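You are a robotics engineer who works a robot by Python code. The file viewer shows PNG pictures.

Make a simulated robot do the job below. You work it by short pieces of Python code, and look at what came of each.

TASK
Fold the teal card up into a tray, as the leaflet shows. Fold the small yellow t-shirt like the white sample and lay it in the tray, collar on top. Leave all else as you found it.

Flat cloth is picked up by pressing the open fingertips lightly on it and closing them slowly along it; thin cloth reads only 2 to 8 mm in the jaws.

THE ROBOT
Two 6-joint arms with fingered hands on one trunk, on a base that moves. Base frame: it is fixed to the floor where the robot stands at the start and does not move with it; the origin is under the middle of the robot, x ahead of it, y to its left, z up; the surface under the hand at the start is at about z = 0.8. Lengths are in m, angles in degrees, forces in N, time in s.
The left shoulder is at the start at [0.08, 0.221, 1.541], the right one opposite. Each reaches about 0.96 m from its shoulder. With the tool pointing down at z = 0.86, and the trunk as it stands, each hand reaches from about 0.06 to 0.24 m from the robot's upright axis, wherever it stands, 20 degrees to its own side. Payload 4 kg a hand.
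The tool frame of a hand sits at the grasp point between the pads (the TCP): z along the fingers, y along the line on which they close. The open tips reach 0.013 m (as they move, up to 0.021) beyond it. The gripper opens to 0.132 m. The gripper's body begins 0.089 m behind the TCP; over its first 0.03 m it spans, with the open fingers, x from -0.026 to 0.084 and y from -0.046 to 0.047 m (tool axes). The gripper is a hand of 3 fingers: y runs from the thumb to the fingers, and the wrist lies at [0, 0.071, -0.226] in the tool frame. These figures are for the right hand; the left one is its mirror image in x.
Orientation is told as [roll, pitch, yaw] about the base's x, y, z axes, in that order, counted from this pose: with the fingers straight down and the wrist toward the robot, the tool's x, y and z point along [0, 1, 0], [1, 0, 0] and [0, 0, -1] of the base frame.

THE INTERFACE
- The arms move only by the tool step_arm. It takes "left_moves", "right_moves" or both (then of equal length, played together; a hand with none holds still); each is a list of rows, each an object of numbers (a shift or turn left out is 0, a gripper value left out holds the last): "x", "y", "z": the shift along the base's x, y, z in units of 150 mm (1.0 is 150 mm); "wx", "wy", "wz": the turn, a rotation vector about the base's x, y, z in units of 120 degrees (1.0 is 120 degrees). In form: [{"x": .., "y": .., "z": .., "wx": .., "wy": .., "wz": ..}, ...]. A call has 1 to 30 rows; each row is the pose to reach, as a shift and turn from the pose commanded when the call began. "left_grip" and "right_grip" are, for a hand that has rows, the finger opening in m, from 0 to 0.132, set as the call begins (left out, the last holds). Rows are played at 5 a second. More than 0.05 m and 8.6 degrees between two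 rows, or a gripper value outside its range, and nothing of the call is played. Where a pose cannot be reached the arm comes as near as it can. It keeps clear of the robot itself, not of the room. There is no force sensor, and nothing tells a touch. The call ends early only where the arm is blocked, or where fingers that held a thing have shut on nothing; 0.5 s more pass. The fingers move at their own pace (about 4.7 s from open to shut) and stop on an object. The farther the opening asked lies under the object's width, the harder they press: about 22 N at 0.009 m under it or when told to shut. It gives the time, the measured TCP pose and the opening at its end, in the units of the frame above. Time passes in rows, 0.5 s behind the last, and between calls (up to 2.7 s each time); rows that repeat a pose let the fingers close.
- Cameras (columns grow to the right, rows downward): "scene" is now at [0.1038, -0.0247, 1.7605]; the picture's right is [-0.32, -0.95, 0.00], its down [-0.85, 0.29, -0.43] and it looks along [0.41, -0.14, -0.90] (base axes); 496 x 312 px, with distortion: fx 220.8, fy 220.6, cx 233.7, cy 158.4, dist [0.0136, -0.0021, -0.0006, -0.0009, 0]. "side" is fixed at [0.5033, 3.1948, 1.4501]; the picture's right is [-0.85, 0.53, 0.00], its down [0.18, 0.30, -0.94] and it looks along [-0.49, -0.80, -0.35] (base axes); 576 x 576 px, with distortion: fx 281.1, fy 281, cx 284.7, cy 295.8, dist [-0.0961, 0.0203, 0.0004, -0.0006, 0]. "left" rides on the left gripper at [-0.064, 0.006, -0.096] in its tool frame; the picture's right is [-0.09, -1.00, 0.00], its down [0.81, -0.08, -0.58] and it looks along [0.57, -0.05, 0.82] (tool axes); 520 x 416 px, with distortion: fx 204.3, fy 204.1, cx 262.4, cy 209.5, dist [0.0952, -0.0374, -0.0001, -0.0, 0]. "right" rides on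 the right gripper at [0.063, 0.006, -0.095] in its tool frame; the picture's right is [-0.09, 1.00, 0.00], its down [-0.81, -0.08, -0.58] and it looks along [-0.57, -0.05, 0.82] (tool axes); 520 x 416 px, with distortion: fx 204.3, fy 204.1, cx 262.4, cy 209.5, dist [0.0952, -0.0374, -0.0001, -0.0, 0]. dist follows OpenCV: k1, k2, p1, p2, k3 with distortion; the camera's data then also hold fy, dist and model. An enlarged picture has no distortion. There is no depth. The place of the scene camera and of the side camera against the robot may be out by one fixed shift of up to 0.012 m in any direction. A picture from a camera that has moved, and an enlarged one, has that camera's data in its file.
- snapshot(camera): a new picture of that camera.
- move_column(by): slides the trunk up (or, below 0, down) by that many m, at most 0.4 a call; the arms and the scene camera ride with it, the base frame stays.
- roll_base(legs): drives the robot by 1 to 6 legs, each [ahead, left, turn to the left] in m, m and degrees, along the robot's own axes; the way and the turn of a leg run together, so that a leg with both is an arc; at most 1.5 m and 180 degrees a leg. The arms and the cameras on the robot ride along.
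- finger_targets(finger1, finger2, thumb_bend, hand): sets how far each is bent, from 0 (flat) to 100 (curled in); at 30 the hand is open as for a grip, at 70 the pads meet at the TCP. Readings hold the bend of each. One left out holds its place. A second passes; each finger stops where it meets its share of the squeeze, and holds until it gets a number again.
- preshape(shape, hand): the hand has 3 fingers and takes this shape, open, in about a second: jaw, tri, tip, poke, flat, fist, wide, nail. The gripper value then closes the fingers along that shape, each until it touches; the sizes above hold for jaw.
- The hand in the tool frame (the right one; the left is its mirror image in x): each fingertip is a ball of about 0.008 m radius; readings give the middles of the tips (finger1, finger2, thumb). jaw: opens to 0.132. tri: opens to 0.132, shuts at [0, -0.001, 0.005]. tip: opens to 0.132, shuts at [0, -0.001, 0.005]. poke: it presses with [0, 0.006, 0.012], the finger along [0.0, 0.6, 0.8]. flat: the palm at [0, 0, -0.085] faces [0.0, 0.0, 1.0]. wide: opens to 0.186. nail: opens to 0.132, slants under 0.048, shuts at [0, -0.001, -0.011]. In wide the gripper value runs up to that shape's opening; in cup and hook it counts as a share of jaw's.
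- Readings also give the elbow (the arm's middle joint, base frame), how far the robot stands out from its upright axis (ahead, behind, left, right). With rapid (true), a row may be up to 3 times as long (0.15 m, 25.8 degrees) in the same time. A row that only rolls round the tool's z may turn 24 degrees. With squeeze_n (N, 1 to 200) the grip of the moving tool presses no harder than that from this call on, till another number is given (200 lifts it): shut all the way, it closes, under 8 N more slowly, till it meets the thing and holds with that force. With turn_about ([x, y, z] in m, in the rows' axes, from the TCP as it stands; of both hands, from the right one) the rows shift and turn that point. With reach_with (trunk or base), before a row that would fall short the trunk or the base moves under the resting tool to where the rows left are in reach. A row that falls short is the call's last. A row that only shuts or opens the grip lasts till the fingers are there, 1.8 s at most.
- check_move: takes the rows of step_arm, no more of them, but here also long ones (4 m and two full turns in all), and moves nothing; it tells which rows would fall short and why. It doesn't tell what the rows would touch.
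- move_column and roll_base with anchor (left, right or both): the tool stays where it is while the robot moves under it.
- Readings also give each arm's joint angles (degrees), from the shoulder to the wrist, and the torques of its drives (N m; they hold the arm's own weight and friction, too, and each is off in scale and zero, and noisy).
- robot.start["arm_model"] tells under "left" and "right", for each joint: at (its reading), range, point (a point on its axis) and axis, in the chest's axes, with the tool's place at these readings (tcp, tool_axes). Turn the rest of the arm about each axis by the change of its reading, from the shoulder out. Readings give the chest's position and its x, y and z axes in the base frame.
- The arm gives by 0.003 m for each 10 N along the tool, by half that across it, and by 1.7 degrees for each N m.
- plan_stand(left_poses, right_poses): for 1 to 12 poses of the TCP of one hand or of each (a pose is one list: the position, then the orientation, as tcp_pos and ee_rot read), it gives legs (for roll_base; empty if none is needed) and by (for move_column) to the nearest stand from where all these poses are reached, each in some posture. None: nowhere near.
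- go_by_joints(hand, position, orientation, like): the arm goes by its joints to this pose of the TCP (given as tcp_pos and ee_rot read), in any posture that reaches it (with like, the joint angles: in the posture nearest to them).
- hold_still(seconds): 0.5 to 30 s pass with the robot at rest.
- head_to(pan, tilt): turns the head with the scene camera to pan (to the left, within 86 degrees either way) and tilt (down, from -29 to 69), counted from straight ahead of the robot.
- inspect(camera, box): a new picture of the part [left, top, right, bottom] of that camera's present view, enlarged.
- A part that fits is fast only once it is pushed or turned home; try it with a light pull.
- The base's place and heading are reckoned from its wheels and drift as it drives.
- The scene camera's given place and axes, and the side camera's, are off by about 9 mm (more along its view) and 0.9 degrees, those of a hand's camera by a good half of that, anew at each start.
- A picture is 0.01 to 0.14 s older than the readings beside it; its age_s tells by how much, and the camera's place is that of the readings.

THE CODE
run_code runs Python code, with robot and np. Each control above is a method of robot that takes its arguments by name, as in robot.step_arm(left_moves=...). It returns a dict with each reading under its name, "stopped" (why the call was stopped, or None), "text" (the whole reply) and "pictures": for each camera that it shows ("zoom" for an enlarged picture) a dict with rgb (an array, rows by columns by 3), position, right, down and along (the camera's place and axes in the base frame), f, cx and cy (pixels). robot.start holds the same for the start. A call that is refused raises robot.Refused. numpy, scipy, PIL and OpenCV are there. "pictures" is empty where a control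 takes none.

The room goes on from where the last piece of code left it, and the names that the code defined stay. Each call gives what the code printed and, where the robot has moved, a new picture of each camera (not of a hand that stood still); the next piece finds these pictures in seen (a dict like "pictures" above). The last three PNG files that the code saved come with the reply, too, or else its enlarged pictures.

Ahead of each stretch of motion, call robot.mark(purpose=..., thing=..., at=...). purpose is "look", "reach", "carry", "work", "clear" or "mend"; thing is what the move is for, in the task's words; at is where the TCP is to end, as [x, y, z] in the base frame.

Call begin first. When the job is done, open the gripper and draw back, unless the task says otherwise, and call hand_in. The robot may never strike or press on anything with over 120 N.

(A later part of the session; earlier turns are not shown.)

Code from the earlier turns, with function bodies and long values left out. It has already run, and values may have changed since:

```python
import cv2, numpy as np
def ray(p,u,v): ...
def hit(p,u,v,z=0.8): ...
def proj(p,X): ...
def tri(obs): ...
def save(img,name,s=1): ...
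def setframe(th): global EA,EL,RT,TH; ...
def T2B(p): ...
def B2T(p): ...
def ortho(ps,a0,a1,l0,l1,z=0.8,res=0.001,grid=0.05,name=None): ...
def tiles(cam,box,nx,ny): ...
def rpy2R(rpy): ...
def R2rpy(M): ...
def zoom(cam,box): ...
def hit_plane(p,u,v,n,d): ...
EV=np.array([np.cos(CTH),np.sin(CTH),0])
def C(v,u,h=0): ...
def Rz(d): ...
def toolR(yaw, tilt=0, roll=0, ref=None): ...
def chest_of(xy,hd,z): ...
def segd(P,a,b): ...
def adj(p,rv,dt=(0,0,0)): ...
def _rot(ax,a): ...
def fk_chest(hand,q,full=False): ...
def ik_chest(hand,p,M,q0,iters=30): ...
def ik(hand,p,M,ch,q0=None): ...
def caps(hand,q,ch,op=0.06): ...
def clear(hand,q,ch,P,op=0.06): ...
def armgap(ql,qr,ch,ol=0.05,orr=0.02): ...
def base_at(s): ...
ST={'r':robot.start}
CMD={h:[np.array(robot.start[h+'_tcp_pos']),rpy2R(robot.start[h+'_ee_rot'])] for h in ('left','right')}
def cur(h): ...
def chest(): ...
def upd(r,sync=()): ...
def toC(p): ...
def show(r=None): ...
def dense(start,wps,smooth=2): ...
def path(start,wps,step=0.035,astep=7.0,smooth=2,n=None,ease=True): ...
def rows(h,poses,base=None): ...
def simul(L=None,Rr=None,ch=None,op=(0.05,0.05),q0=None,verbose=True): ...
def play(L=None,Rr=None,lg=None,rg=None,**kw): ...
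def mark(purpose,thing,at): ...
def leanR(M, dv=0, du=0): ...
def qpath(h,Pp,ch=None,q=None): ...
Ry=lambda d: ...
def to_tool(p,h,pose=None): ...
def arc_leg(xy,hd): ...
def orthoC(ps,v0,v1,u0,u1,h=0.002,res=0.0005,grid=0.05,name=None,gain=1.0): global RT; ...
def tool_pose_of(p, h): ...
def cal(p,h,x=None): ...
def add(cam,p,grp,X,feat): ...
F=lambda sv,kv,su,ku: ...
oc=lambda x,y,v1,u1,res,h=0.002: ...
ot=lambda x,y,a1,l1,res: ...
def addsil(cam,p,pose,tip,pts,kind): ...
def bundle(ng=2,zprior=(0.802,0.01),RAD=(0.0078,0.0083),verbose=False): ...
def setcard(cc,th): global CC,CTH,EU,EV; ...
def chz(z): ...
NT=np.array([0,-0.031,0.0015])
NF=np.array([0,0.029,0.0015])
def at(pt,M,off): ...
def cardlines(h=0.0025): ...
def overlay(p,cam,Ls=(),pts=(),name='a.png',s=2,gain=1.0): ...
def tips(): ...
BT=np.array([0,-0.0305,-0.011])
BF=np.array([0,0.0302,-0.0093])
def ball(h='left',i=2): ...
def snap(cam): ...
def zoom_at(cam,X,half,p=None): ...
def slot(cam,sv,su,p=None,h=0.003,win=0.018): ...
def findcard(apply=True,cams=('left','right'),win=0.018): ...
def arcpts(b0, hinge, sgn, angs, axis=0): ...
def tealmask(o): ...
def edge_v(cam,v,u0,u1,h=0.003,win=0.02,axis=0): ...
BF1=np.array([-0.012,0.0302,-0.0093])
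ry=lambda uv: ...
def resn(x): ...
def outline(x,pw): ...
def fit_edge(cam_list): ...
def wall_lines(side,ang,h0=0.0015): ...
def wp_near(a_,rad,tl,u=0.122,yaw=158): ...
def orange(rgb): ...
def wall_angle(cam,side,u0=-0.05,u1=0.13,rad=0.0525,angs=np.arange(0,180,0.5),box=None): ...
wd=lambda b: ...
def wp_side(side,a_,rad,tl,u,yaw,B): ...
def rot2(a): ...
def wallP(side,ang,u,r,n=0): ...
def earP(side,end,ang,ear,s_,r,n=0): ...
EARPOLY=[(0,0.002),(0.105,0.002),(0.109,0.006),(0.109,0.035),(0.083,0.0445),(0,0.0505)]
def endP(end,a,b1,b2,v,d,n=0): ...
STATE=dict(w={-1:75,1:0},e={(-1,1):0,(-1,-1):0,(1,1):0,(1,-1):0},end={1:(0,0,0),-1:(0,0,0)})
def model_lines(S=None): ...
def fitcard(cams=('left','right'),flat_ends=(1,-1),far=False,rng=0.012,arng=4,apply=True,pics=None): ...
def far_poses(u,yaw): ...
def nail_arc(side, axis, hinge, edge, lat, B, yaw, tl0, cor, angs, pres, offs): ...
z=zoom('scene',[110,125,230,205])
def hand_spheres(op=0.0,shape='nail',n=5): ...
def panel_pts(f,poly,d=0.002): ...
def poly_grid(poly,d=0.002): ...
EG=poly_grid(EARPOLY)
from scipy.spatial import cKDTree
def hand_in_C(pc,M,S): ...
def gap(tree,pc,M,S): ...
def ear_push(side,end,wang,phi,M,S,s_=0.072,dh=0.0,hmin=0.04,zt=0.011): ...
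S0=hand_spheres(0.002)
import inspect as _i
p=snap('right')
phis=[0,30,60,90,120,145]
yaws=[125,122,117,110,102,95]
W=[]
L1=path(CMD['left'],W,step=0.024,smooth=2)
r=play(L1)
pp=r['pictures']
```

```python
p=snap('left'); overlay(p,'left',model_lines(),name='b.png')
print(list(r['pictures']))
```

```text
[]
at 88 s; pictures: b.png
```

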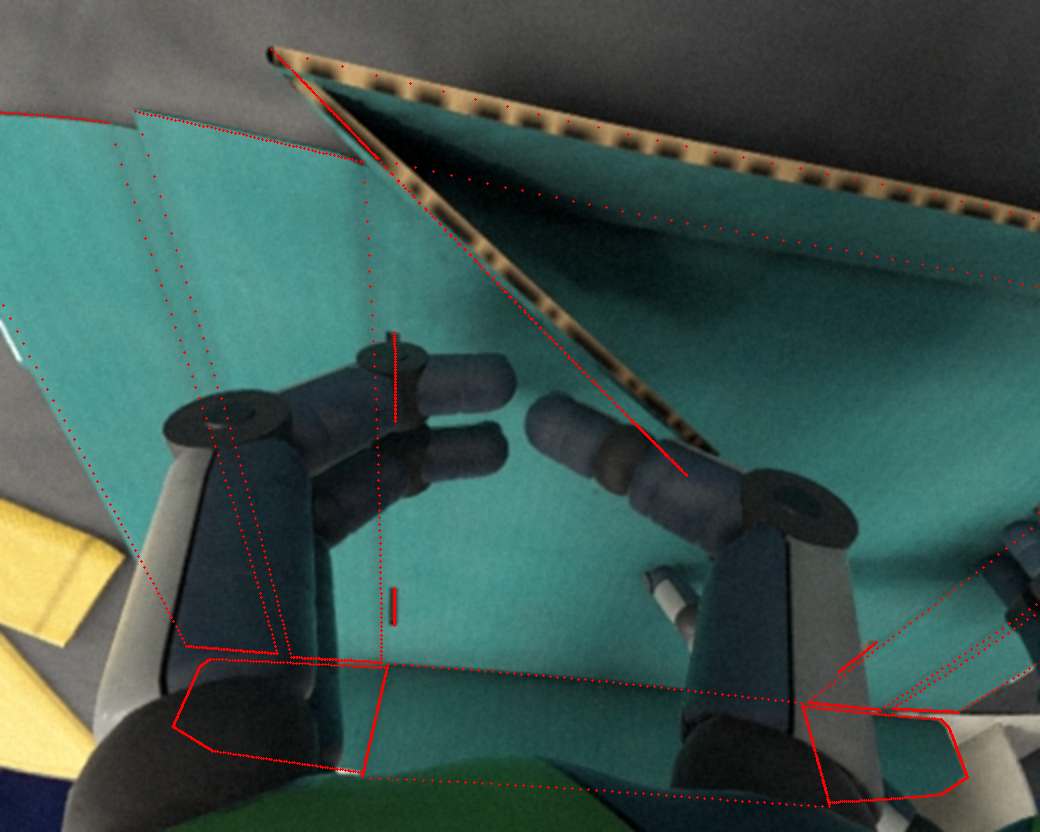

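```python
phis=[-4,30,60,90,120,143]; yaws=[90]*6
W2=[]
for ph,yw in zip(phis,yaws):
    M=toolR(yw); pc,n=ear_push(-1,1,70,ph,M,S0); print(ph,pc.round(3),n.round(2)); W2.append((C(*pc),M))
Wa=[(C(0.04,0.105,0.033),toolR(93)),(C(-0.02,0.13,0.05),toolR(90)),(C(-0.10,0.18,0.085),toolR(90)),(C(-0.192,0.213,0.085),toolR(90)),(C(-0.196,0.213,0.031),toolR(90))]
La=path(CMD['left'],Wa,step=0.035,smooth=2)
Lb=path(Wa[-1],W2,step=0.024,smooth=2)
simul(La+Lb,None,op=(0.003,0.132))
tree=cKDTree(np.r_[earP(-1,1,70,-4,EG[:,0],EG[:,1]).T])
print([round(gap(tree,toC(p),M,S0),3) for p,M in La])
print([toC(p).round(3) for p,M in La])
```

```text
-4 [-0.18   0.211  0.029] [-1.   -0.07  0.  ]
30 [-0.138  0.218  0.029] [-0.85  0.52  0.  ]
60 [-0.106  0.208  0.037] [-0.48  0.88  0.  ]
90 [-0.08  0.18  0.04] [0. 1. 0.]
120 [-0.074  0.133  0.037] [0.48 0.88 0.  ]
143 [-0.09   0.097  0.03 ] [0.78 0.63 0.  ]
n 24 bad [] {'l-leaf': (0.106, 'wrist', 23), 'l-board': (0.172, 'cam', 0), 'arms': (0.06, 't/t', 2)} maxjump {'left': 6} end q {'left': array([ -0., -18.,  91.,  42., -65.,  93.]), 'right': array([-23.,  26.,  35.,  40., -76.,  60.])}
[np.float64(0.19), np.float64(0.169), np.float64(0.148), np.float64(0.126), np.float64(0.104), np.float64(0.084), np.float64(0.066), np.float64(0.051), np.float64(0.044), np.float64(0.043), np.float64(0.036), np.float64(0.022), np.float64(0.016)]
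[array([0.069, 0.099, 0.031]), array([0.047, 0.104, 0.033]), array([0.022, 0.113, 0.038]), array([-0.003,  0.123,  0.046]), array([-0.03 ,  0.137,  0.055]), array([-0.056,  0.152,  0.066]), array([-0.083,  0.168,  0.076]), array([-0.111,  0.182,  0.083]), array([-0.14 ,  0.194,  0.085]), array([-0.167,  0.204,  0.083]), array([-0.188,  0.211,  0.072]), array([-0.195,  0.213,  0.051]), array([-0.196,  0.213,  0.031])]
at 88 s; pictures: none, as the robot has not moved
```

```python
mark('reach','near-left ear of the teal card',Wa[-1][0])
r=play(La)
STATE['e'][(1,1)]=72
p=snap('left'); overlay(p,'left',model_lines(),name='a.png')
if not r['stopped']:
    mark('work','near-left ear of the teal card',W2[-1][0])
    r=play(Lb)
    STATE['e'][(-1,1)]=146
    p=snap('left'); overlay(p,'left',model_lines(),name='b.png')
```

```text
left C [-0.108   0.1789  0.0819] err mm [ 88.  -34.1  50.9] rot err 0.3 open 0.0022 bend [74.0, 74.0, 57.0] q [20.7, -25.9, 0.0, 105.6, 40.2, -83.5, 81.2]
right C [ 0.0067 -0.0701  0.0136] err mm [ 2.  -0.4  7.6] rot err 0.4 open 0.1315 bend [29.0, 30.0, 30.0] q [-23.4, 25.8, 0.0, 34.9, 39.5, -76.4, 60.0]
stopped None chest z 1.5602 t 90.1
left C [-0.0023  0.0633  0.0814] err mm [ 87.6 -33.8  51. ] rot err 0.3 open 0.0022 bend [74.0, 74.0, 57.0] q [-1.2, -7.6, 0.0, 91.1, 39.2, -72.5, 100.8]
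right C [ 0.0068 -0.0701  0.0137] err mm [ 2.1 -0.3  7.7] rot err 0.3 open 0.1318 bend [30.0, 30.0, 30.0] q [-23.3, 25.8, 0.0, 35.0, 39.6, -76.5, 60.1]
stopped None chest z 1.5602 t 92.9
at 93 s; pictures: scene, left, side, a.png, b.png
```

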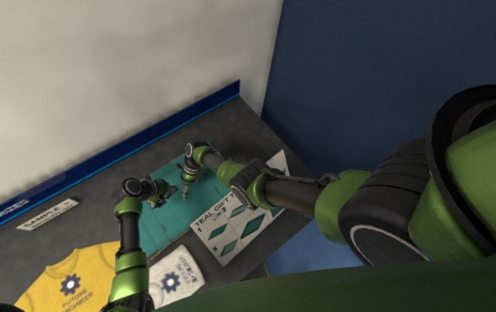

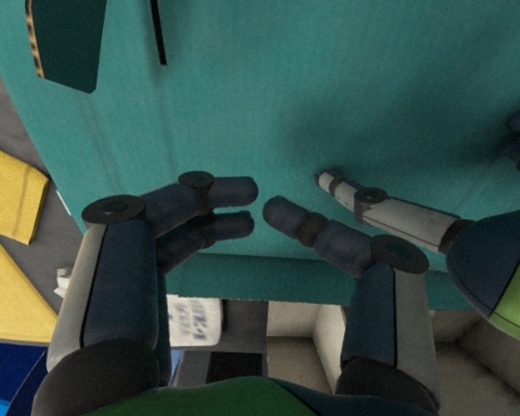

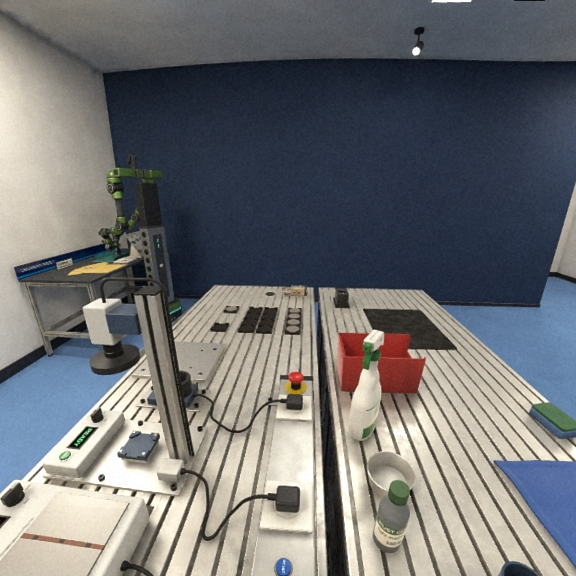

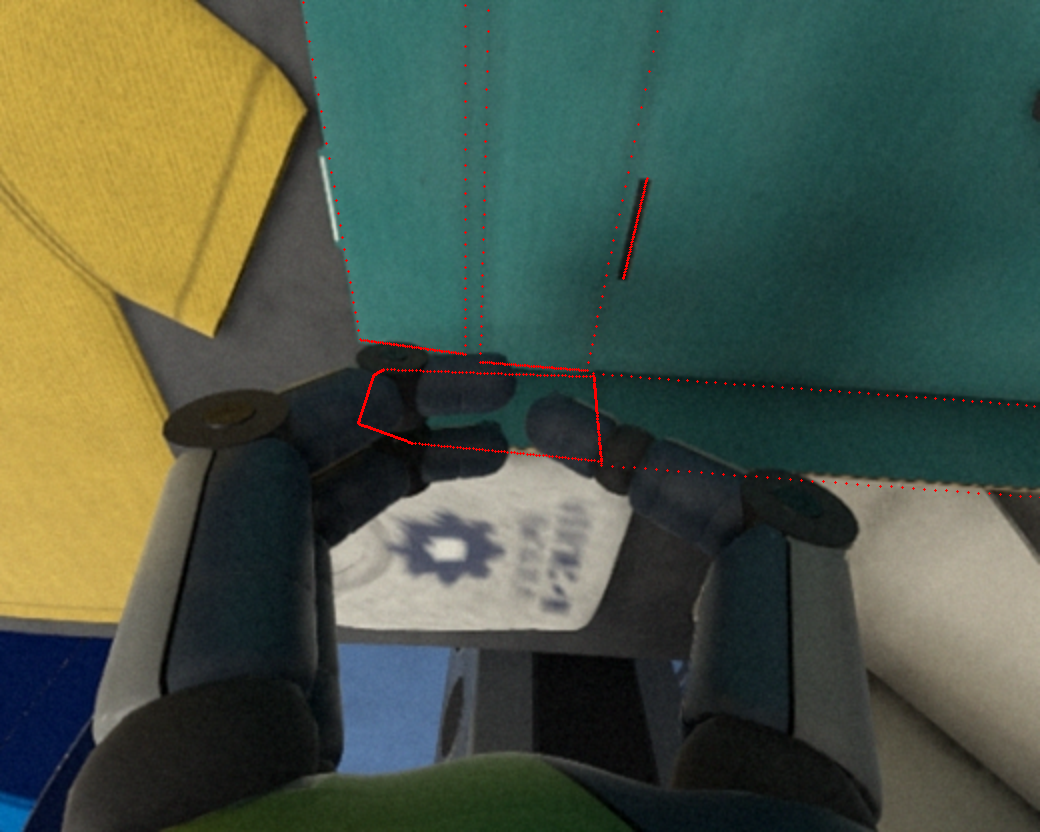

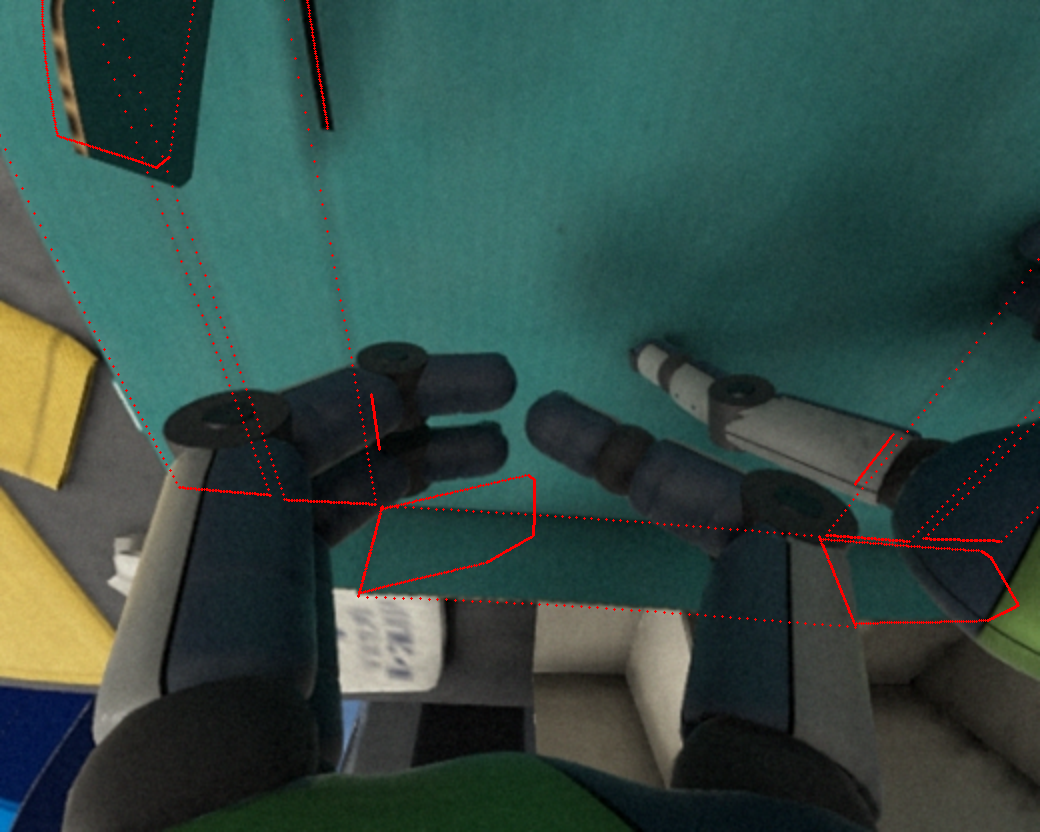

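```python
STATE['e'][(-1,1)]=-4; STATE['e'][(1,1)]=76
print(ST['r']['text'])
off=La[7][0]-La[-1][0]; print(toC(CMD['left'][0]+off))
CMD['left']=[CMD['left'][0]+off,CMD['left'][1]]
show()
L=path(CMD['left'],Wa[2:],step=0.035)
print(robot.check_move(left_moves=rows('left',L))['text'])
print(robot.start['arm_model']['left'])
```

```text
clock: 92.9
left_tcp_pos: [0.5607, -0.4663, 0.8814]
left_ee_rot: [-0.2, -0.2, 54.5]
left_opening: 0.0022
left_shape: nail
left_bend: [74.0, 74.0, 57.0]
left_fingertips: [[-0.0119, 0.0084, -0.0116], [0.012, 0.0098, -0.0103], [0.0, -0.0113, -0.0111]]
left_joint angles: [-1.2, -7.6, 0.0, 91.1, 39.2, -72.5, 100.8]
left_joint torques: [0.37, 5.27, 0.62, 7.02, 0.97, 0.33, -0.08]
left_elbow: [0.408, -0.135, 1.184]
right_tcp_pos: [0.4904, -0.58, 0.8137]
right_ee_rot: [0.2, -0.2, -105.5]
right_opening: 0.1318
right_shape: jaw
right_bend: [30.0, 30.0, 30.0]
right_fingertips: [[0.0118, 0.0739, 0.0057], [-0.0117, 0.0738, 0.0057], [0.0004, -0.0747, 0.0042]]
right_joint angles: [-23.3, 25.8, 0.0, 35.0, 39.6, -76.5, 60.1]
right_joint torques: [2.64, 7.71, -0.35, 1.09, -1.26, 1.84, -0.52]
right_elbow: [0.229, -0.506, 1.239]
left joints allow a turn about the tool's z of: [80.0, -50.0]
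trunk travel left (down, up): [-0.813, 0.027]
robot x, y, heading: [0.1927, -0.2163, -53.7]
stands out: [0.57, 0.29, 0.3, 0.31]
chest position: [0.1893, -0.2102, 1.5602]
chest axes: [[0.5925, -0.8056, 0.0007], [0.8056, 0.5925, -0.0005], [0.0, 0.0008, 1.0]]
head pan, tilt: [-18.7, 64.2]
[-0.0048  0.0665  0.082 ]
left C [-0.0023  0.0633  0.0814] err mm [ 2.6 -3.2 -0.6] rot err 0.3 open 0.0022 bend [74.0, 74.0, 57.0] q [-1.2, -7.6, 0.0, 91.1, 39.2, -72.5, 100.8]
right C [ 0.0068 -0.0701  0.0137] err mm [ 2.1 -0.3  7.7] rot err 0.3 open 0.1318 bend [30.0, 30.0, 30.0] q [-23.3, 25.8, 0.0, 35.0, 39.6, -76.5, 60.1]
stopped None chest z 1.5602 t 92.9
left hand would fall short: row 6, 7, 8, 9, 10 (row 6: the arm would meet the robot's body; short by 0.018 m and 0.0 degrees; the last pose is in reach with the trunk moved by -0.8 m; with reach_with the robot looks for a place from which the rows are in reach)
left fingertips at the last pose, as now bent (base frame): [[0.506, -0.236, 0.842], [0.487, -0.222, 0.841], [0.485, -0.246, 0.842]]
{'at': [-2.08, 57.69, 0.0, 15.42, 1.48, -112.99, 2.19], 'range': [[-107.0, 107.0], [-66.0, 124.0], [0.0, 0.0], [2.0, 147.0], [-164.0, 164.0], [-115.0, 115.0], [-172.0, 172.0]], 'point': [[0.0751, 0.2223, 0.1038], [0.0754, 0.2222, 0.0002], [0.1706, 0.2187, -0.0597], [0.4129, 0.2098, -0.1672], [0.5067, 0.2063, -0.235], [0.7293, 0.1982, -0.3019], [0.6846, 0.1981, -0.3558]], 'axis': [[-0.003, 0.0009, 1.0], [-0.0363, -0.9993, 0.0008], [0.0, 0.0, 0.0], [-0.0363, -0.9993, 0.0008], [-0.9571, 0.035, 0.2877], [-0.0289, -0.9993, 0.0255], [0.6393, 0.0011, 0.7689]], 'slides': [False, False, False, False, False, False, False], 'tcp': [0.6596, 0.1979, -0.5279], 'tool_axes': [[-0.0005, 1.0, -0.001], [1.0, 0.0005, 0.0045], [0.0045, -0.001, -1.0]]}
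at 93 s; pictures: scene, side
```

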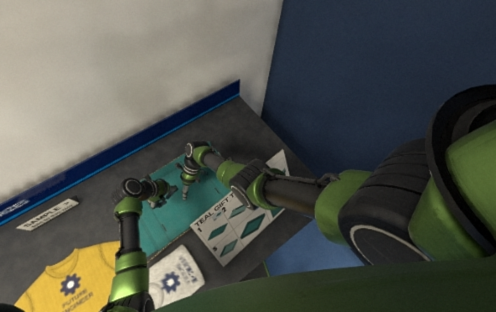

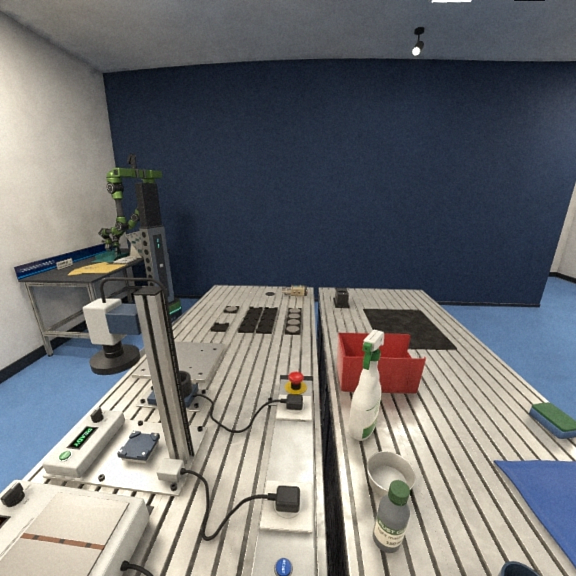

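```python
CMD['left']=[cur('left')[0],CMD['left'][1]]
def chk(L=None,Rr=None,verbose=True):
    n=max(len(L or []),len(Rr or [])); a={}
    idx=list(range(n)) if n<=30 else sorted(set(np.linspace(0,n-1,30).round().astype(int)))
    if L: L=L+[L[-1]]*(n-len(L)); a['left_moves']=rows('left',[L[i] for i in idx])
    if Rr: Rr=Rr+[Rr[-1]]*(n-len(Rr)); a['right_moves']=rows('right',[Rr[i] for i in idx])
    t=robot.check_move(**a)['text']; bad=[l for l in t.split('\n') if 'short' in l]
    if verbose: print('check:',bad or 'ok')
    return not bad
class Short(Exception): pass
def play(L=None,Rr=None,lg=None,rg=None,check=True,tol=0.025,**kw):
    n=max(len(L or []),len(Rr or []))
    if check and not chk(L,Rr,False):
        chk(L,Rr); raise Short('not played')
    if L: L=L+[L[-1]]*(n-len(L))
    if Rr: Rr=Rr+[Rr[-1]]*(n-len(Rr))
    for i in range(0,n,30):
        a=dict(kw)
        if L:
            a['left_moves']=rows('left',L[i:i+30])
            if lg is not None and i==0: a['left_grip']=float(lg)
        if Rr:
            a['right_moves']=rows('right',Rr[i:i+30])
            if rg is not None and i==0: a['right_grip']=float(rg)
        r=upd(robot.step_arm(**a))
        if L: CMD['left']=list(L[i:i+30][-1])
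        if Rr: CMD['right']=list(Rr[i:i+30][-1])
        off=[h for h in ('left','right') if np.linalg.norm(cur(h)[0]-CMD[h][0])>tol]
        if r['stopped'] or off or 'short' in r['text']:
            print('STOPPED',r['text']); show(r); raise Short(str(off))
    show(r); return r
for roll in (0,-10,-15,-20,-25):
    Wa=[(C(-0.10,0.18,0.083),toolR(90,0,roll*0.7)),(C(-0.192,0.213,0.08),toolR(90,0,roll)),(C(-0.196,0.213,0.031),toolR(90,0,roll))]
    La=path(CMD['left'],Wa,step=0.035); print(roll, (toolR(90,0,roll)[:,2]@EV).round(2)); chk(La); simul(La,None,op=(0.003,0.132))
```

```text
0 0.0
check: ["left hand would fall short: row 6, 7, 8, 9, 10 (row 6: the arm would meet the robot's body; short by 0.018 m and 0.0 degrees; the last pose is in reach with the trunk moved by -0.8 m; with reach_with the robot looks for a place from which the rows are in reach)"]
n 10 bad [] {'l-leaf': (0.125, 'wrist', 3), 'l-board': (0.263, 'cam', 0), 'arms': (0.044, 't/t', 0)} maxjump {'left': 6} end q {'left': array([ 38., -34., 100.,  37., -84.,  60.]), 'right': array([-23.,  26.,  35.,  40., -76.,  60.])}
-10 -0.17
check: ["left hand would fall short: row 7, 8, 9, 10 (row 7: the arm would meet the robot's body; short by 0.019 m and 1.0 degrees; the last pose is in reach with the trunk moved by -0.8 m; with reach_with the robot looks for a place from which the rows are in reach)"]
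n 10 bad [] {'l-leaf': (0.133, 'wrist', 3), 'l-board': (0.261, 'cam', 0), 'arms': (0.044, 't/t', 0)} maxjump {'left': 5} end q {'left': array([ 33., -28.,  97.,  36., -90.,  72.]), 'right': array([-23.,  26.,  35.,  40., -76.,  60.])}
-15 -0.26
check: ["left hand would fall short: row 8, 9, 10 (row 8: the arm would meet the robot's body; short by 0.017 m and 1.0 degrees; another posture of the arm reaches the last pose; with reach_with the robot looks for a place from which the rows are in reach)"]
n 10 bad [] {'l-leaf': (0.135, 'fore', 0), 'l-board': (0.26, 'cam', 0), 'arms': (0.044, 't/t', 0)} maxjump {'left': 5} end q {'left': array([ 32., -26.,  95.,  35., -93.,  76.]), 'right': array([-23.,  26.,  35.,  40., -76.,  60.])}
-20 -0.34
check: ok
n 10 bad [] {'l-leaf': (0.135, 'fore', 0), 'l-board': (0.259, 'cam', 0), 'arms': (0.044, 't/t', 0)} maxjump {'left': 5} end q {'left': array([ 30., -23.,  92.,  35., -96.,  80.]), 'right': array([-23.,  26.,  35.,  40., -76.,  60.])}
-25 -0.42
check: ok
n 10 bad [] {'l-leaf': (0.135, 'fore', 0), 'l-board': (0.258, 'cam', 0), 'arms': (0.044, 't/t', 0)} maxjump {'left': 5} end q {'left': array([ 29., -20.,  88.,  35., -99.,  84.]), 'right': array([-23.,  26.,  35.,  40., -76.,  60.])}
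at 93 s; pictures: scene, side
```

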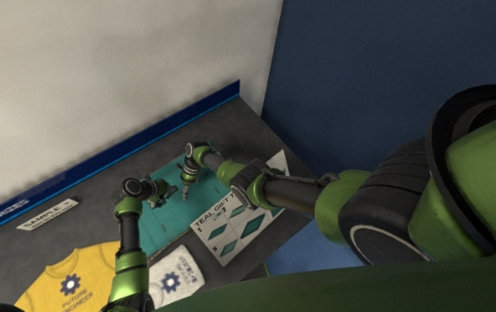

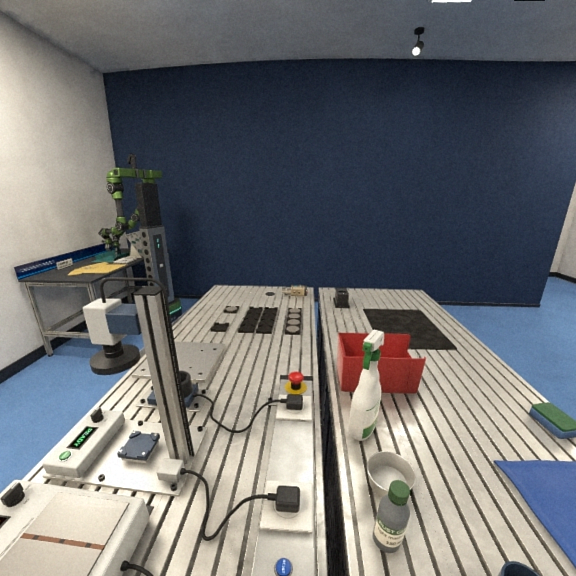

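```python
phis=[-4,30,60,90,120,143]; rolls=[-23,-15,-8,-2,0,0]
W2=[]
for ph,ro in zip(phis,rolls):
    M=toolR(90,0,ro); pc,n=ear_push(-1,1,70,ph,M,S0); print(ph,pc.round(3),n.round(2)); W2.append((C(*pc),M))
Wa=[(C(-0.10,0.18,0.085),toolR(90,0,-16)),(C(-0.202,0.213,0.082),toolR(90,0,-24)),(C(-0.202,0.213,0.033),toolR(90,0,-24))]
La=path(CMD['left'],Wa,step=0.035); Lb=path(Wa[-1],W2,step=0.024)
chk(La+Lb); simul(La+Lb,None,op=(0.003,0.132))
print([round(float(gap(tree,toC(p),M,S0)),3) for p,M in La])
```

```text
-4 [-0.185  0.21   0.029] [-1.   -0.07  0.  ]
30 [-0.144  0.221  0.029] [-0.85  0.52  0.  ]
60 [-0.107  0.21   0.037] [-0.48  0.88  0.  ]
90 [-0.08  0.18  0.04] [0. 1. 0.]
120 [-0.074  0.133  0.037] [0.48 0.88 0.  ]
143 [-0.09   0.097  0.03 ] [0.78 0.63 0.  ]
check: ok
n 23 bad [] {'l-leaf': (0.106, 'wrist', 22), 'l-board': (0.258, 'cam', 0), 'arms': (0.043, 't/t', 0)} maxjump {'left': 5} end q {'left': array([ -0., -18.,  91.,  42., -65.,  93.]), 'right': array([-23.,  26.,  35.,  40., -76.,  60.])}
[0.134, 0.119, 0.101, 0.083, 0.069, 0.055, 0.044, 0.036, 0.034, 0.023, 0.016]
at 93 s; pictures: scene, side
```

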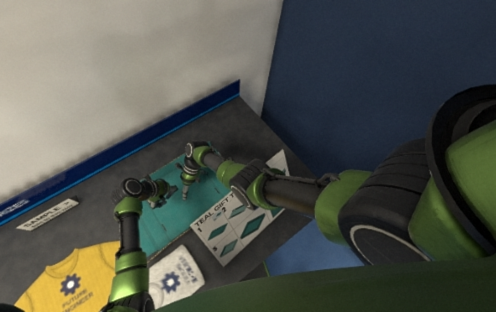

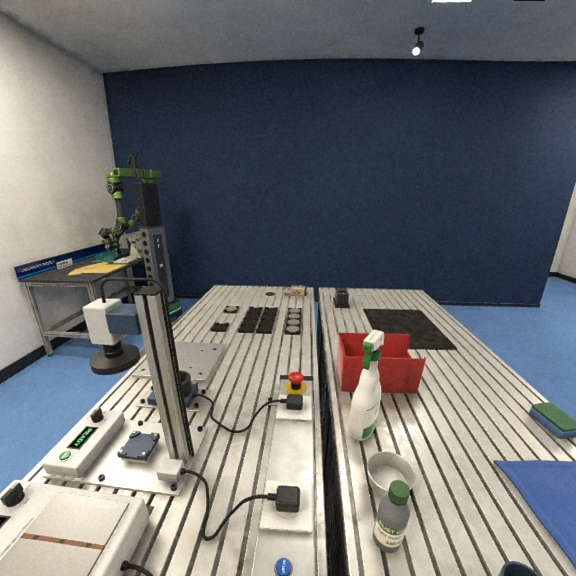

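```python
mark('reach','near-left ear of the teal card',Wa[-1][0])
r=play(La)
p=snap('left'); overlay(p,'left',model_lines(),name='a.png')
mark('work','near-left ear of the teal card',W2[-1][0])
r=play(Lb)
STATE['e'][(-1,1)]=146
p=snap('left'); overlay(p,'left',model_lines(),name='b.png')
```

```text
left C [-0.2015  0.2131  0.0329] err mm [ 0.5  0.1 -0.1] rot err 0.3 open 0.0022 bend [74.0, 74.0, 57.0] q [30.5, -21.6, 0.0, 90.6, 34.7, -99.1, 82.6]
right C [ 0.0068 -0.0698  0.0136] err mm [ 2.  -0.1  7.6] rot err 0.4 open 0.1309 bend [30.0, 30.0, 31.0] q [-23.4, 26.0, 0.0, 34.8, 39.4, -76.4, 60.1]
stopped None chest z 1.5602 t 96.4
left C [-0.0884  0.0964  0.0309] err mm [ 1.4 -0.6  0.5] rot err 0.1 open 0.0019 bend [74.0, 74.0, 57.0] q [-0.3, -18.6, 0.0, 91.6, 42.1, -65.3, 92.6]
right C [ 0.0069 -0.07    0.0137] err mm [ 2.1 -0.3  7.7] rot err 0.4 open 0.1318 bend [30.0, 30.0, 30.0] q [-23.3, 25.9, 0.0, 34.9, 39.6, -76.4, 60.0]
stopped None chest z 1.5602 t 99.5
at 99 s; pictures: scene, left, side, a.png, b.png
```

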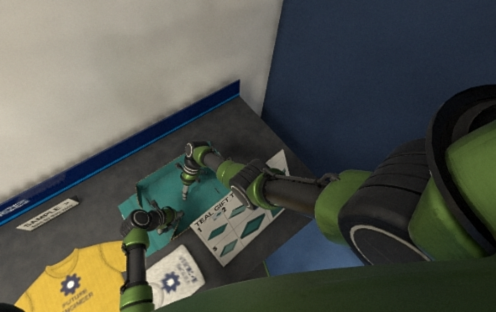

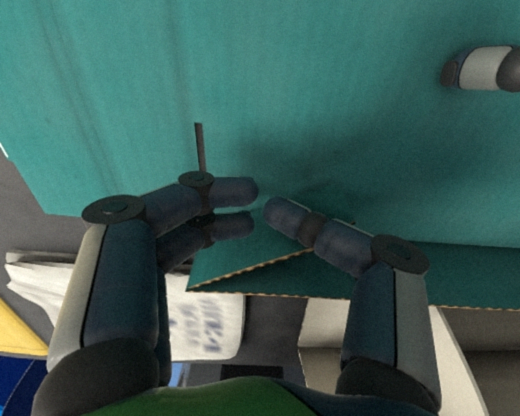

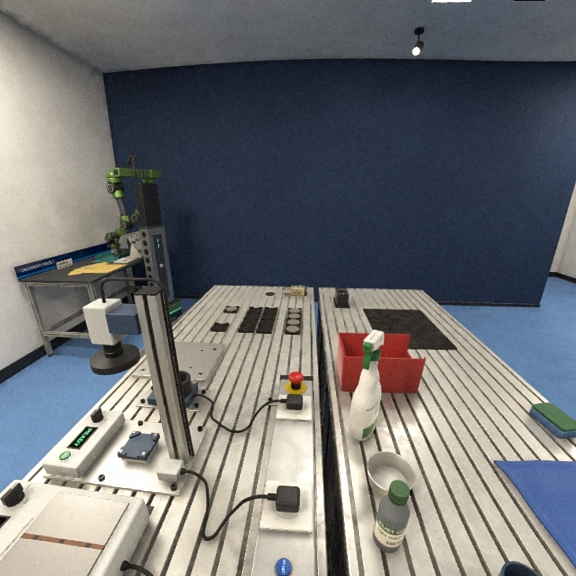

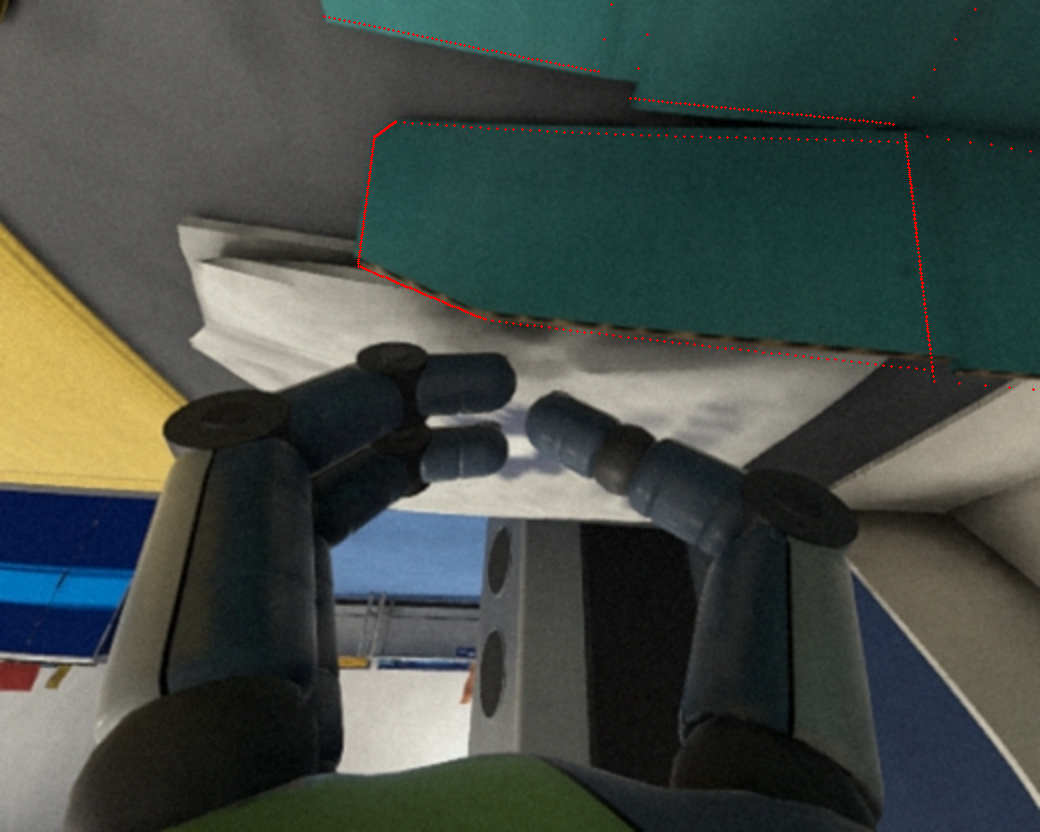

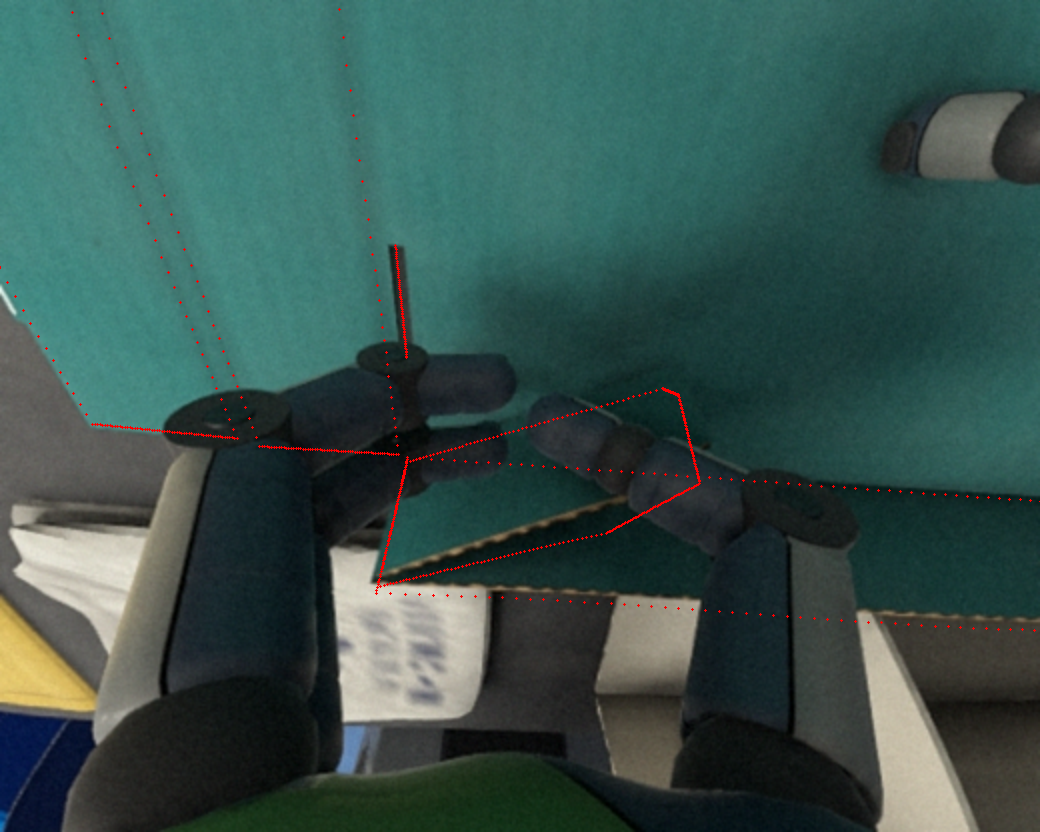

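```python
print(BT,BF,BF1,NT,NF)
STATE['e'][(-1,1)]=141; STATE['w'][-1]=72
for tl in (12,35,55,72):
    P=at(C(0,0.154,0.042),toolR(90,tl),np.array([0,0.045,0.005]))
    L=path(CMD['left'],[(C(0,0.16,0.08),toolR(90)),P]); print(tl); chk(L); simul(L,None,op=(0.075,0.132))
p=zoom('scene',[70,180,190,290]); overlay(p,'scene',model_lines(),name='a.png',s=1.5)
```

```text
[ 0.     -0.0305 -0.011 ] [ 0.      0.0302 -0.0093] [-0.012   0.0302 -0.0093] [ 0.     -0.031   0.0015] [0.     0.029  0.0015]
12
check: ok
n 6 bad [] {'l-leaf': (0.119, 'wrist', 0), 'l-board': (0.243, 'cam', 5), 'arms': (0.048, 't2/t', 5)} maxjump {'left': 6} end q {'left': array([ 15.,  -7.,  83.,  53., -79.,  80.]), 'right': array([-23.,  26.,  35.,  40., -76.,  60.])}
35
check: ok
n 9 bad [] {'l-leaf': (0.12, 'wrist', 0), 'l-board': (0.243, 'cam', 7), 'arms': (0.055, 't/t', 0)} maxjump {'left': 7} end q {'left': array([ 30.,  -3.,  70.,  71., -95.,  65.]), 'right': array([-23.,  26.,  35.,  40., -76.,  60.])}
55
check: ok
n 13 bad [] {'l-leaf': (0.118, 'wrist', 0), 'l-board': (0.241, 'cam', 12), 'arms': (0.055, 't/t', 0)} maxjump {'left': 7} end q {'left': array([  38.,    7.,   44.,   81., -109.,   51.]), 'right': array([-23.,  26.,  35.,  40., -76.,  60.])}
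72
check: ['left hand would fall short: row 14, 15 (row 14: joint 5 at its end (1 is at the shoulder); short by 0.001 m and 4.0 degrees; the last pose is in reach with the trunk moved by -0.25 m; with reach_with the robot looks for a place from which the rows are in reach)']
n 15 bad [('l', 12), ('l', 13), ('l', 14)] {'l-leaf': (0.119, 'wrist', 0), 'l-board': (0.242, 'cam', 10), 'arms': (0.055, 't/t', 0)} maxjump {'left': 26} end q {'left': array([  43.,   14.,   27.,   86., -115.,   44.]), 'right': array([-23.,  26.,  35.,  40., -76.,  60.])}
at 99 s; pictures: scene, side, a.png
```

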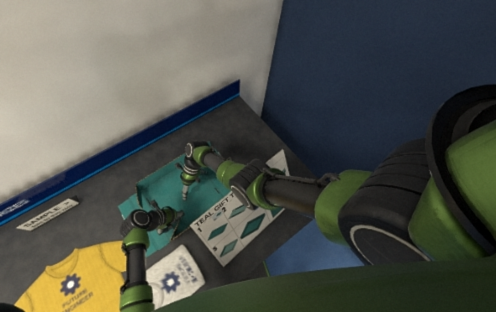

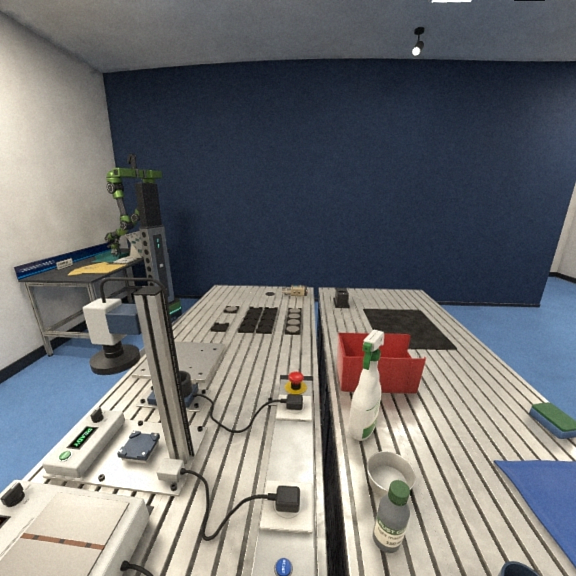

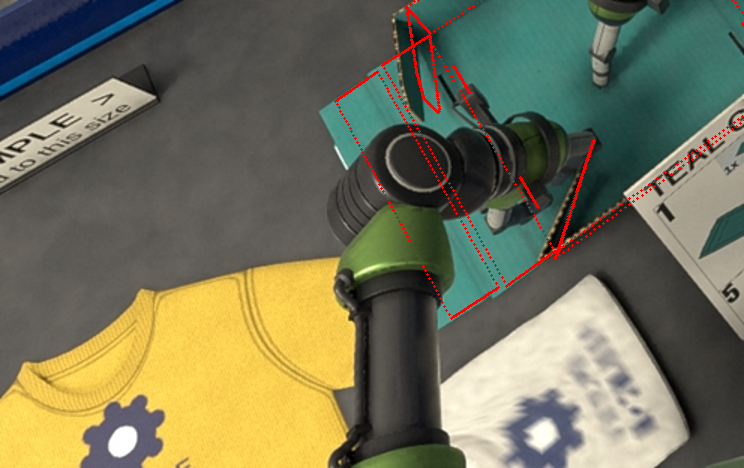

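```python
LAT=0.012
Mn=toolR(90,12)
Wa=[(C(-0.045,0.105,0.035),toolR(90)),(C(0.0,0.125,0.045),toolR(90,3)),(C(0.003,0.19,0.045),toolR(90,8)),at(C(LAT,0.268,0.04),Mn,BF),at(C(LAT,0.268,0.022),Mn,BF)]
La=path(CMD['left'],Wa,step=0.03)
simul(La,None,op=(0.044,0.132))
mark('reach','left end flap of the teal card',Wa[-1][0])
r=play(La,lg=0.044); tips()
STATE['e'][(-1,1)]=72
p=snap('left'); overlay(p,'left',model_lines(),name='b.png')
```

```text
n 9 bad [] {'l-leaf': (0.119, 'wrist', 0), 'l-board': (0.229, 'cam', 8), 'arms': (0.041, 't/t', 1)} maxjump {'left': 7} end q {'left': array([ 37.,  -0.,  69.,  48., -91.,  62.]), 'right': array([-23.,  26.,  35.,  40., -76.,  60.])}
left C [0.013  0.2362 0.0197] err mm [ 1.  -0.4  0.5] rot err 0.2 open 0.0435 bend [61.0, 60.0, 48.0] q [37.3, -0.3, 0.0, 69.0, 48.1, -91.2, 61.6]
right C [ 0.0068 -0.0698  0.0137] err mm [ 2.1 -0.   7.7] rot err 0.2 open 0.1318 bend [30.0, 30.0, 30.0] q [-23.3, 25.9, 0.0, 34.9, 39.6, -76.5, 60.0]
stopped None chest z 1.5602 t 101.9
tips L [[-0.0121, 0.0304, -0.0112], [0.0116, 0.0295, -0.0099], [0.0003, -0.0308, -0.012]] R [[0.0122, 0.0739, 0.0043], [-0.0119, 0.074, 0.0055], [0.0004, -0.0747, 0.0042]]
tq [1.17, 8.85, 0.76, 6.23, 0.87, -0.06, -0.16] [2.39, 8.43, -0.42, 0.74, -1.43, 1.93, -0.43]
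at 102 s; pictures: scene, left, side, b.png
```

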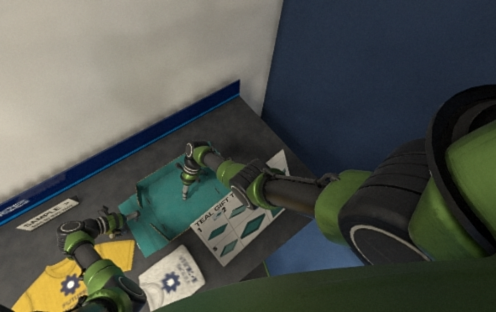

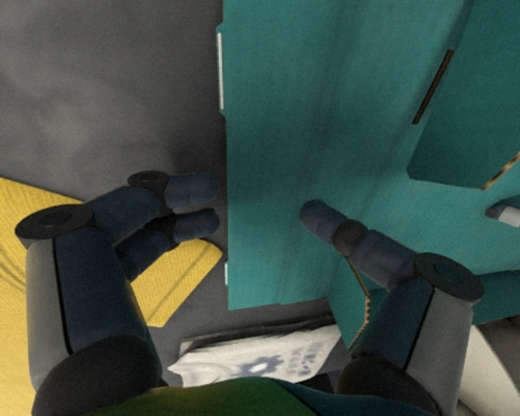

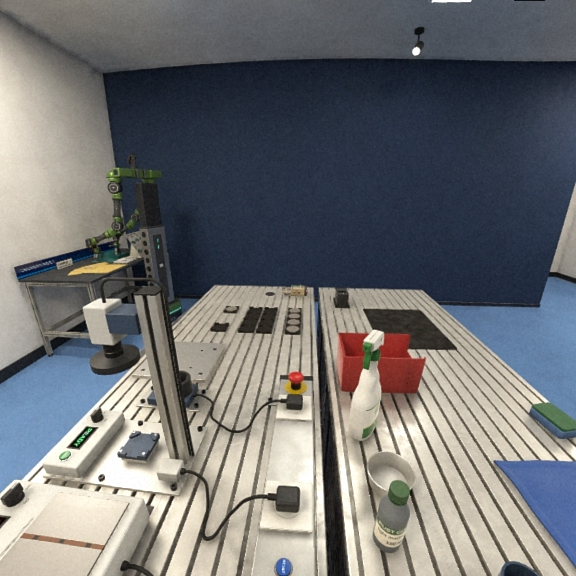

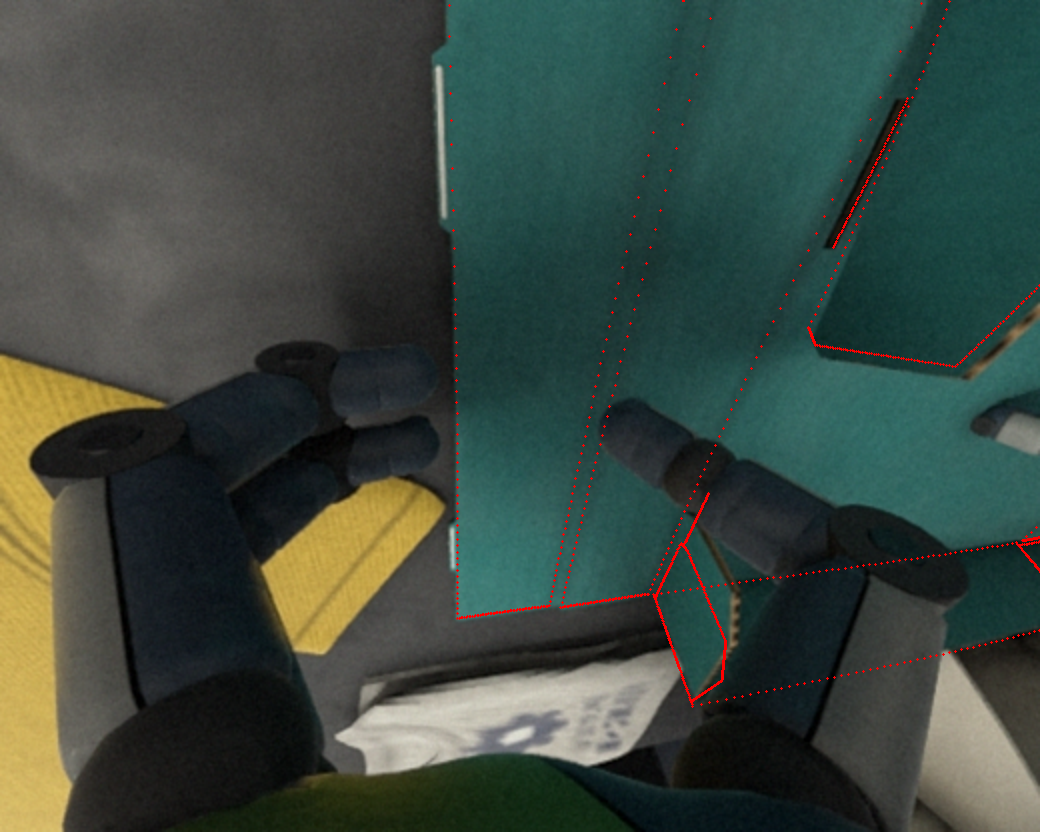

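```python
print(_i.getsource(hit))
q=cal(p,'left')
for px in [(445,508),(405,478),(160,402),(0,352)]:
    print(toC(hit(q,(px[0]/2-0.5,px[1]/2-0.5),0.804)).round(4))
print(ball('left',0),ball('left',1))
z=zoom('left',[380,130,520,330]); overlay(z,'left',model_lines(),name='a.png',s=2)
```

```text
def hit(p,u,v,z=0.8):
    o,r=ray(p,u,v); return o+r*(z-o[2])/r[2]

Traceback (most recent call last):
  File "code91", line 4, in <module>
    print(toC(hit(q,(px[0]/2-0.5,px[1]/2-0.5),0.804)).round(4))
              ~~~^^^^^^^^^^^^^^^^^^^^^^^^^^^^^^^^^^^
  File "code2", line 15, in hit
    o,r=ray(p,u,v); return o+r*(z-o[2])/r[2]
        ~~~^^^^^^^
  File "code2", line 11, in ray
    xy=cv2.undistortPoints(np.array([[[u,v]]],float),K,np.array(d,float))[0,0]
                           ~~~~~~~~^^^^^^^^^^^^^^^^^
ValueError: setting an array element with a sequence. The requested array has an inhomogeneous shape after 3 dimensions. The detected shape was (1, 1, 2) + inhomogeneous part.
at 102 s; pictures: none, as the robot has not moved
```

```python
for px in [(445,508),(405,478),(160,402),(0,352)]:
    print(toC(hit(q,px[0]/2-0.5,px[1]/2-0.5,0.804)).round(4))
print(ball('left',0),ball('left',1))
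z=zoom('left',[380,130,520,330]); overlay(z,'left',model_lines(),name='a.png',s=2)
```

```text
[-0.0454  0.2597  0.004 ]
[-0.0275  0.2735  0.004 ]
[0.0082 0.3328 0.004 ]
[0.0234 0.3589 0.004 ]
[0.0251 0.2682 0.0242] [0.0014 0.2671 0.0231]
at 102 s; pictures: a.png
```

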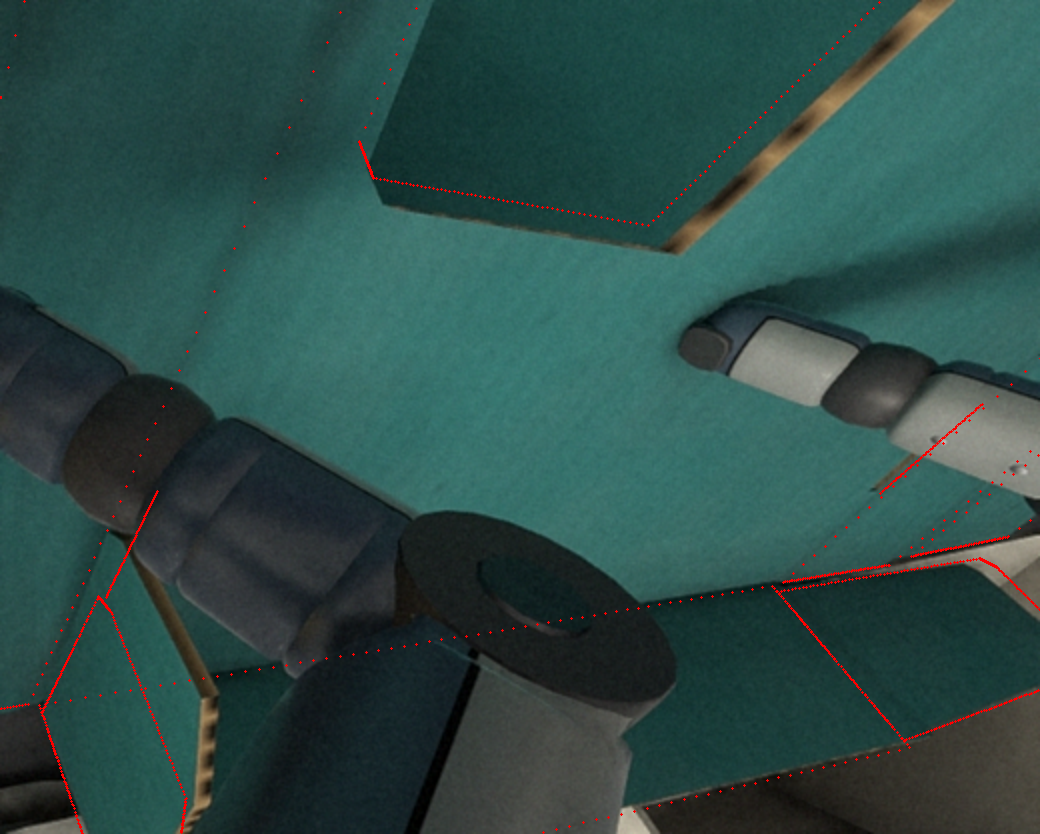

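```python
STATE['e'][(-1,1)]=78; STATE['e'][(1,1)]=77
L=[at(C(LAT,0.268,0.012),Mn,BF),at(C(LAT,0.266,0.005),Mn,BF),at(C(LAT,0.260,0.005),Mn,BF),at(C(LAT,0.255,0.005),Mn,BF),at(C(LAT,0.251,0.0055),Mn,BF)]
mark('work','left end flap of the teal card',L[-1][0])
r=play(L); tips(); print(ball('left',0),ball('left',1))
p=snap('left'); overlay(p,'left',model_lines(),name='b.png')
z=zoom('left',[150,130,330,290]); overlay(z,'left',model_lines(),name='a.png',s=2,gain=1.6)
```

```text
left C [0.0143 0.2235 0.0047] err mm [2.3 3.9 2. ] rot err 0.4 open 0.0464 bend [58.0, 58.0, 48.0] q [34.7, 0.3, 0.0, 65.7, 48.7, -87.2, 61.2]
right C [ 0.0067 -0.0695  0.0135] err mm [2.  0.3 7.5] rot err 0.2 open 0.1312 bend [29.0, 29.0, 31.0] q [-23.2, 26.0, 0.0, 34.5, 39.7, -76.5, 59.8]
stopped None chest z 1.5602 t 103.5
tips L [[-0.0126, 0.0344, -0.01], [0.012, 0.034, -0.0099], [0.0003, -0.0308, -0.012]] R [[0.0113, 0.0746, 0.0045], [-0.0122, 0.0746, 0.0055], [0.0, -0.074, 0.0034]]
tq [-3.32, 4.58, 1.78, 3.67, 2.65, -0.61, -0.26] [2.02, 7.45, -0.15, 0.89, -0.98, 1.43, -0.43]
[0.0268 0.2592 0.0076] [0.0022 0.2587 0.0075]
at 103 s; pictures: scene, left, side, b.png, a.png
```

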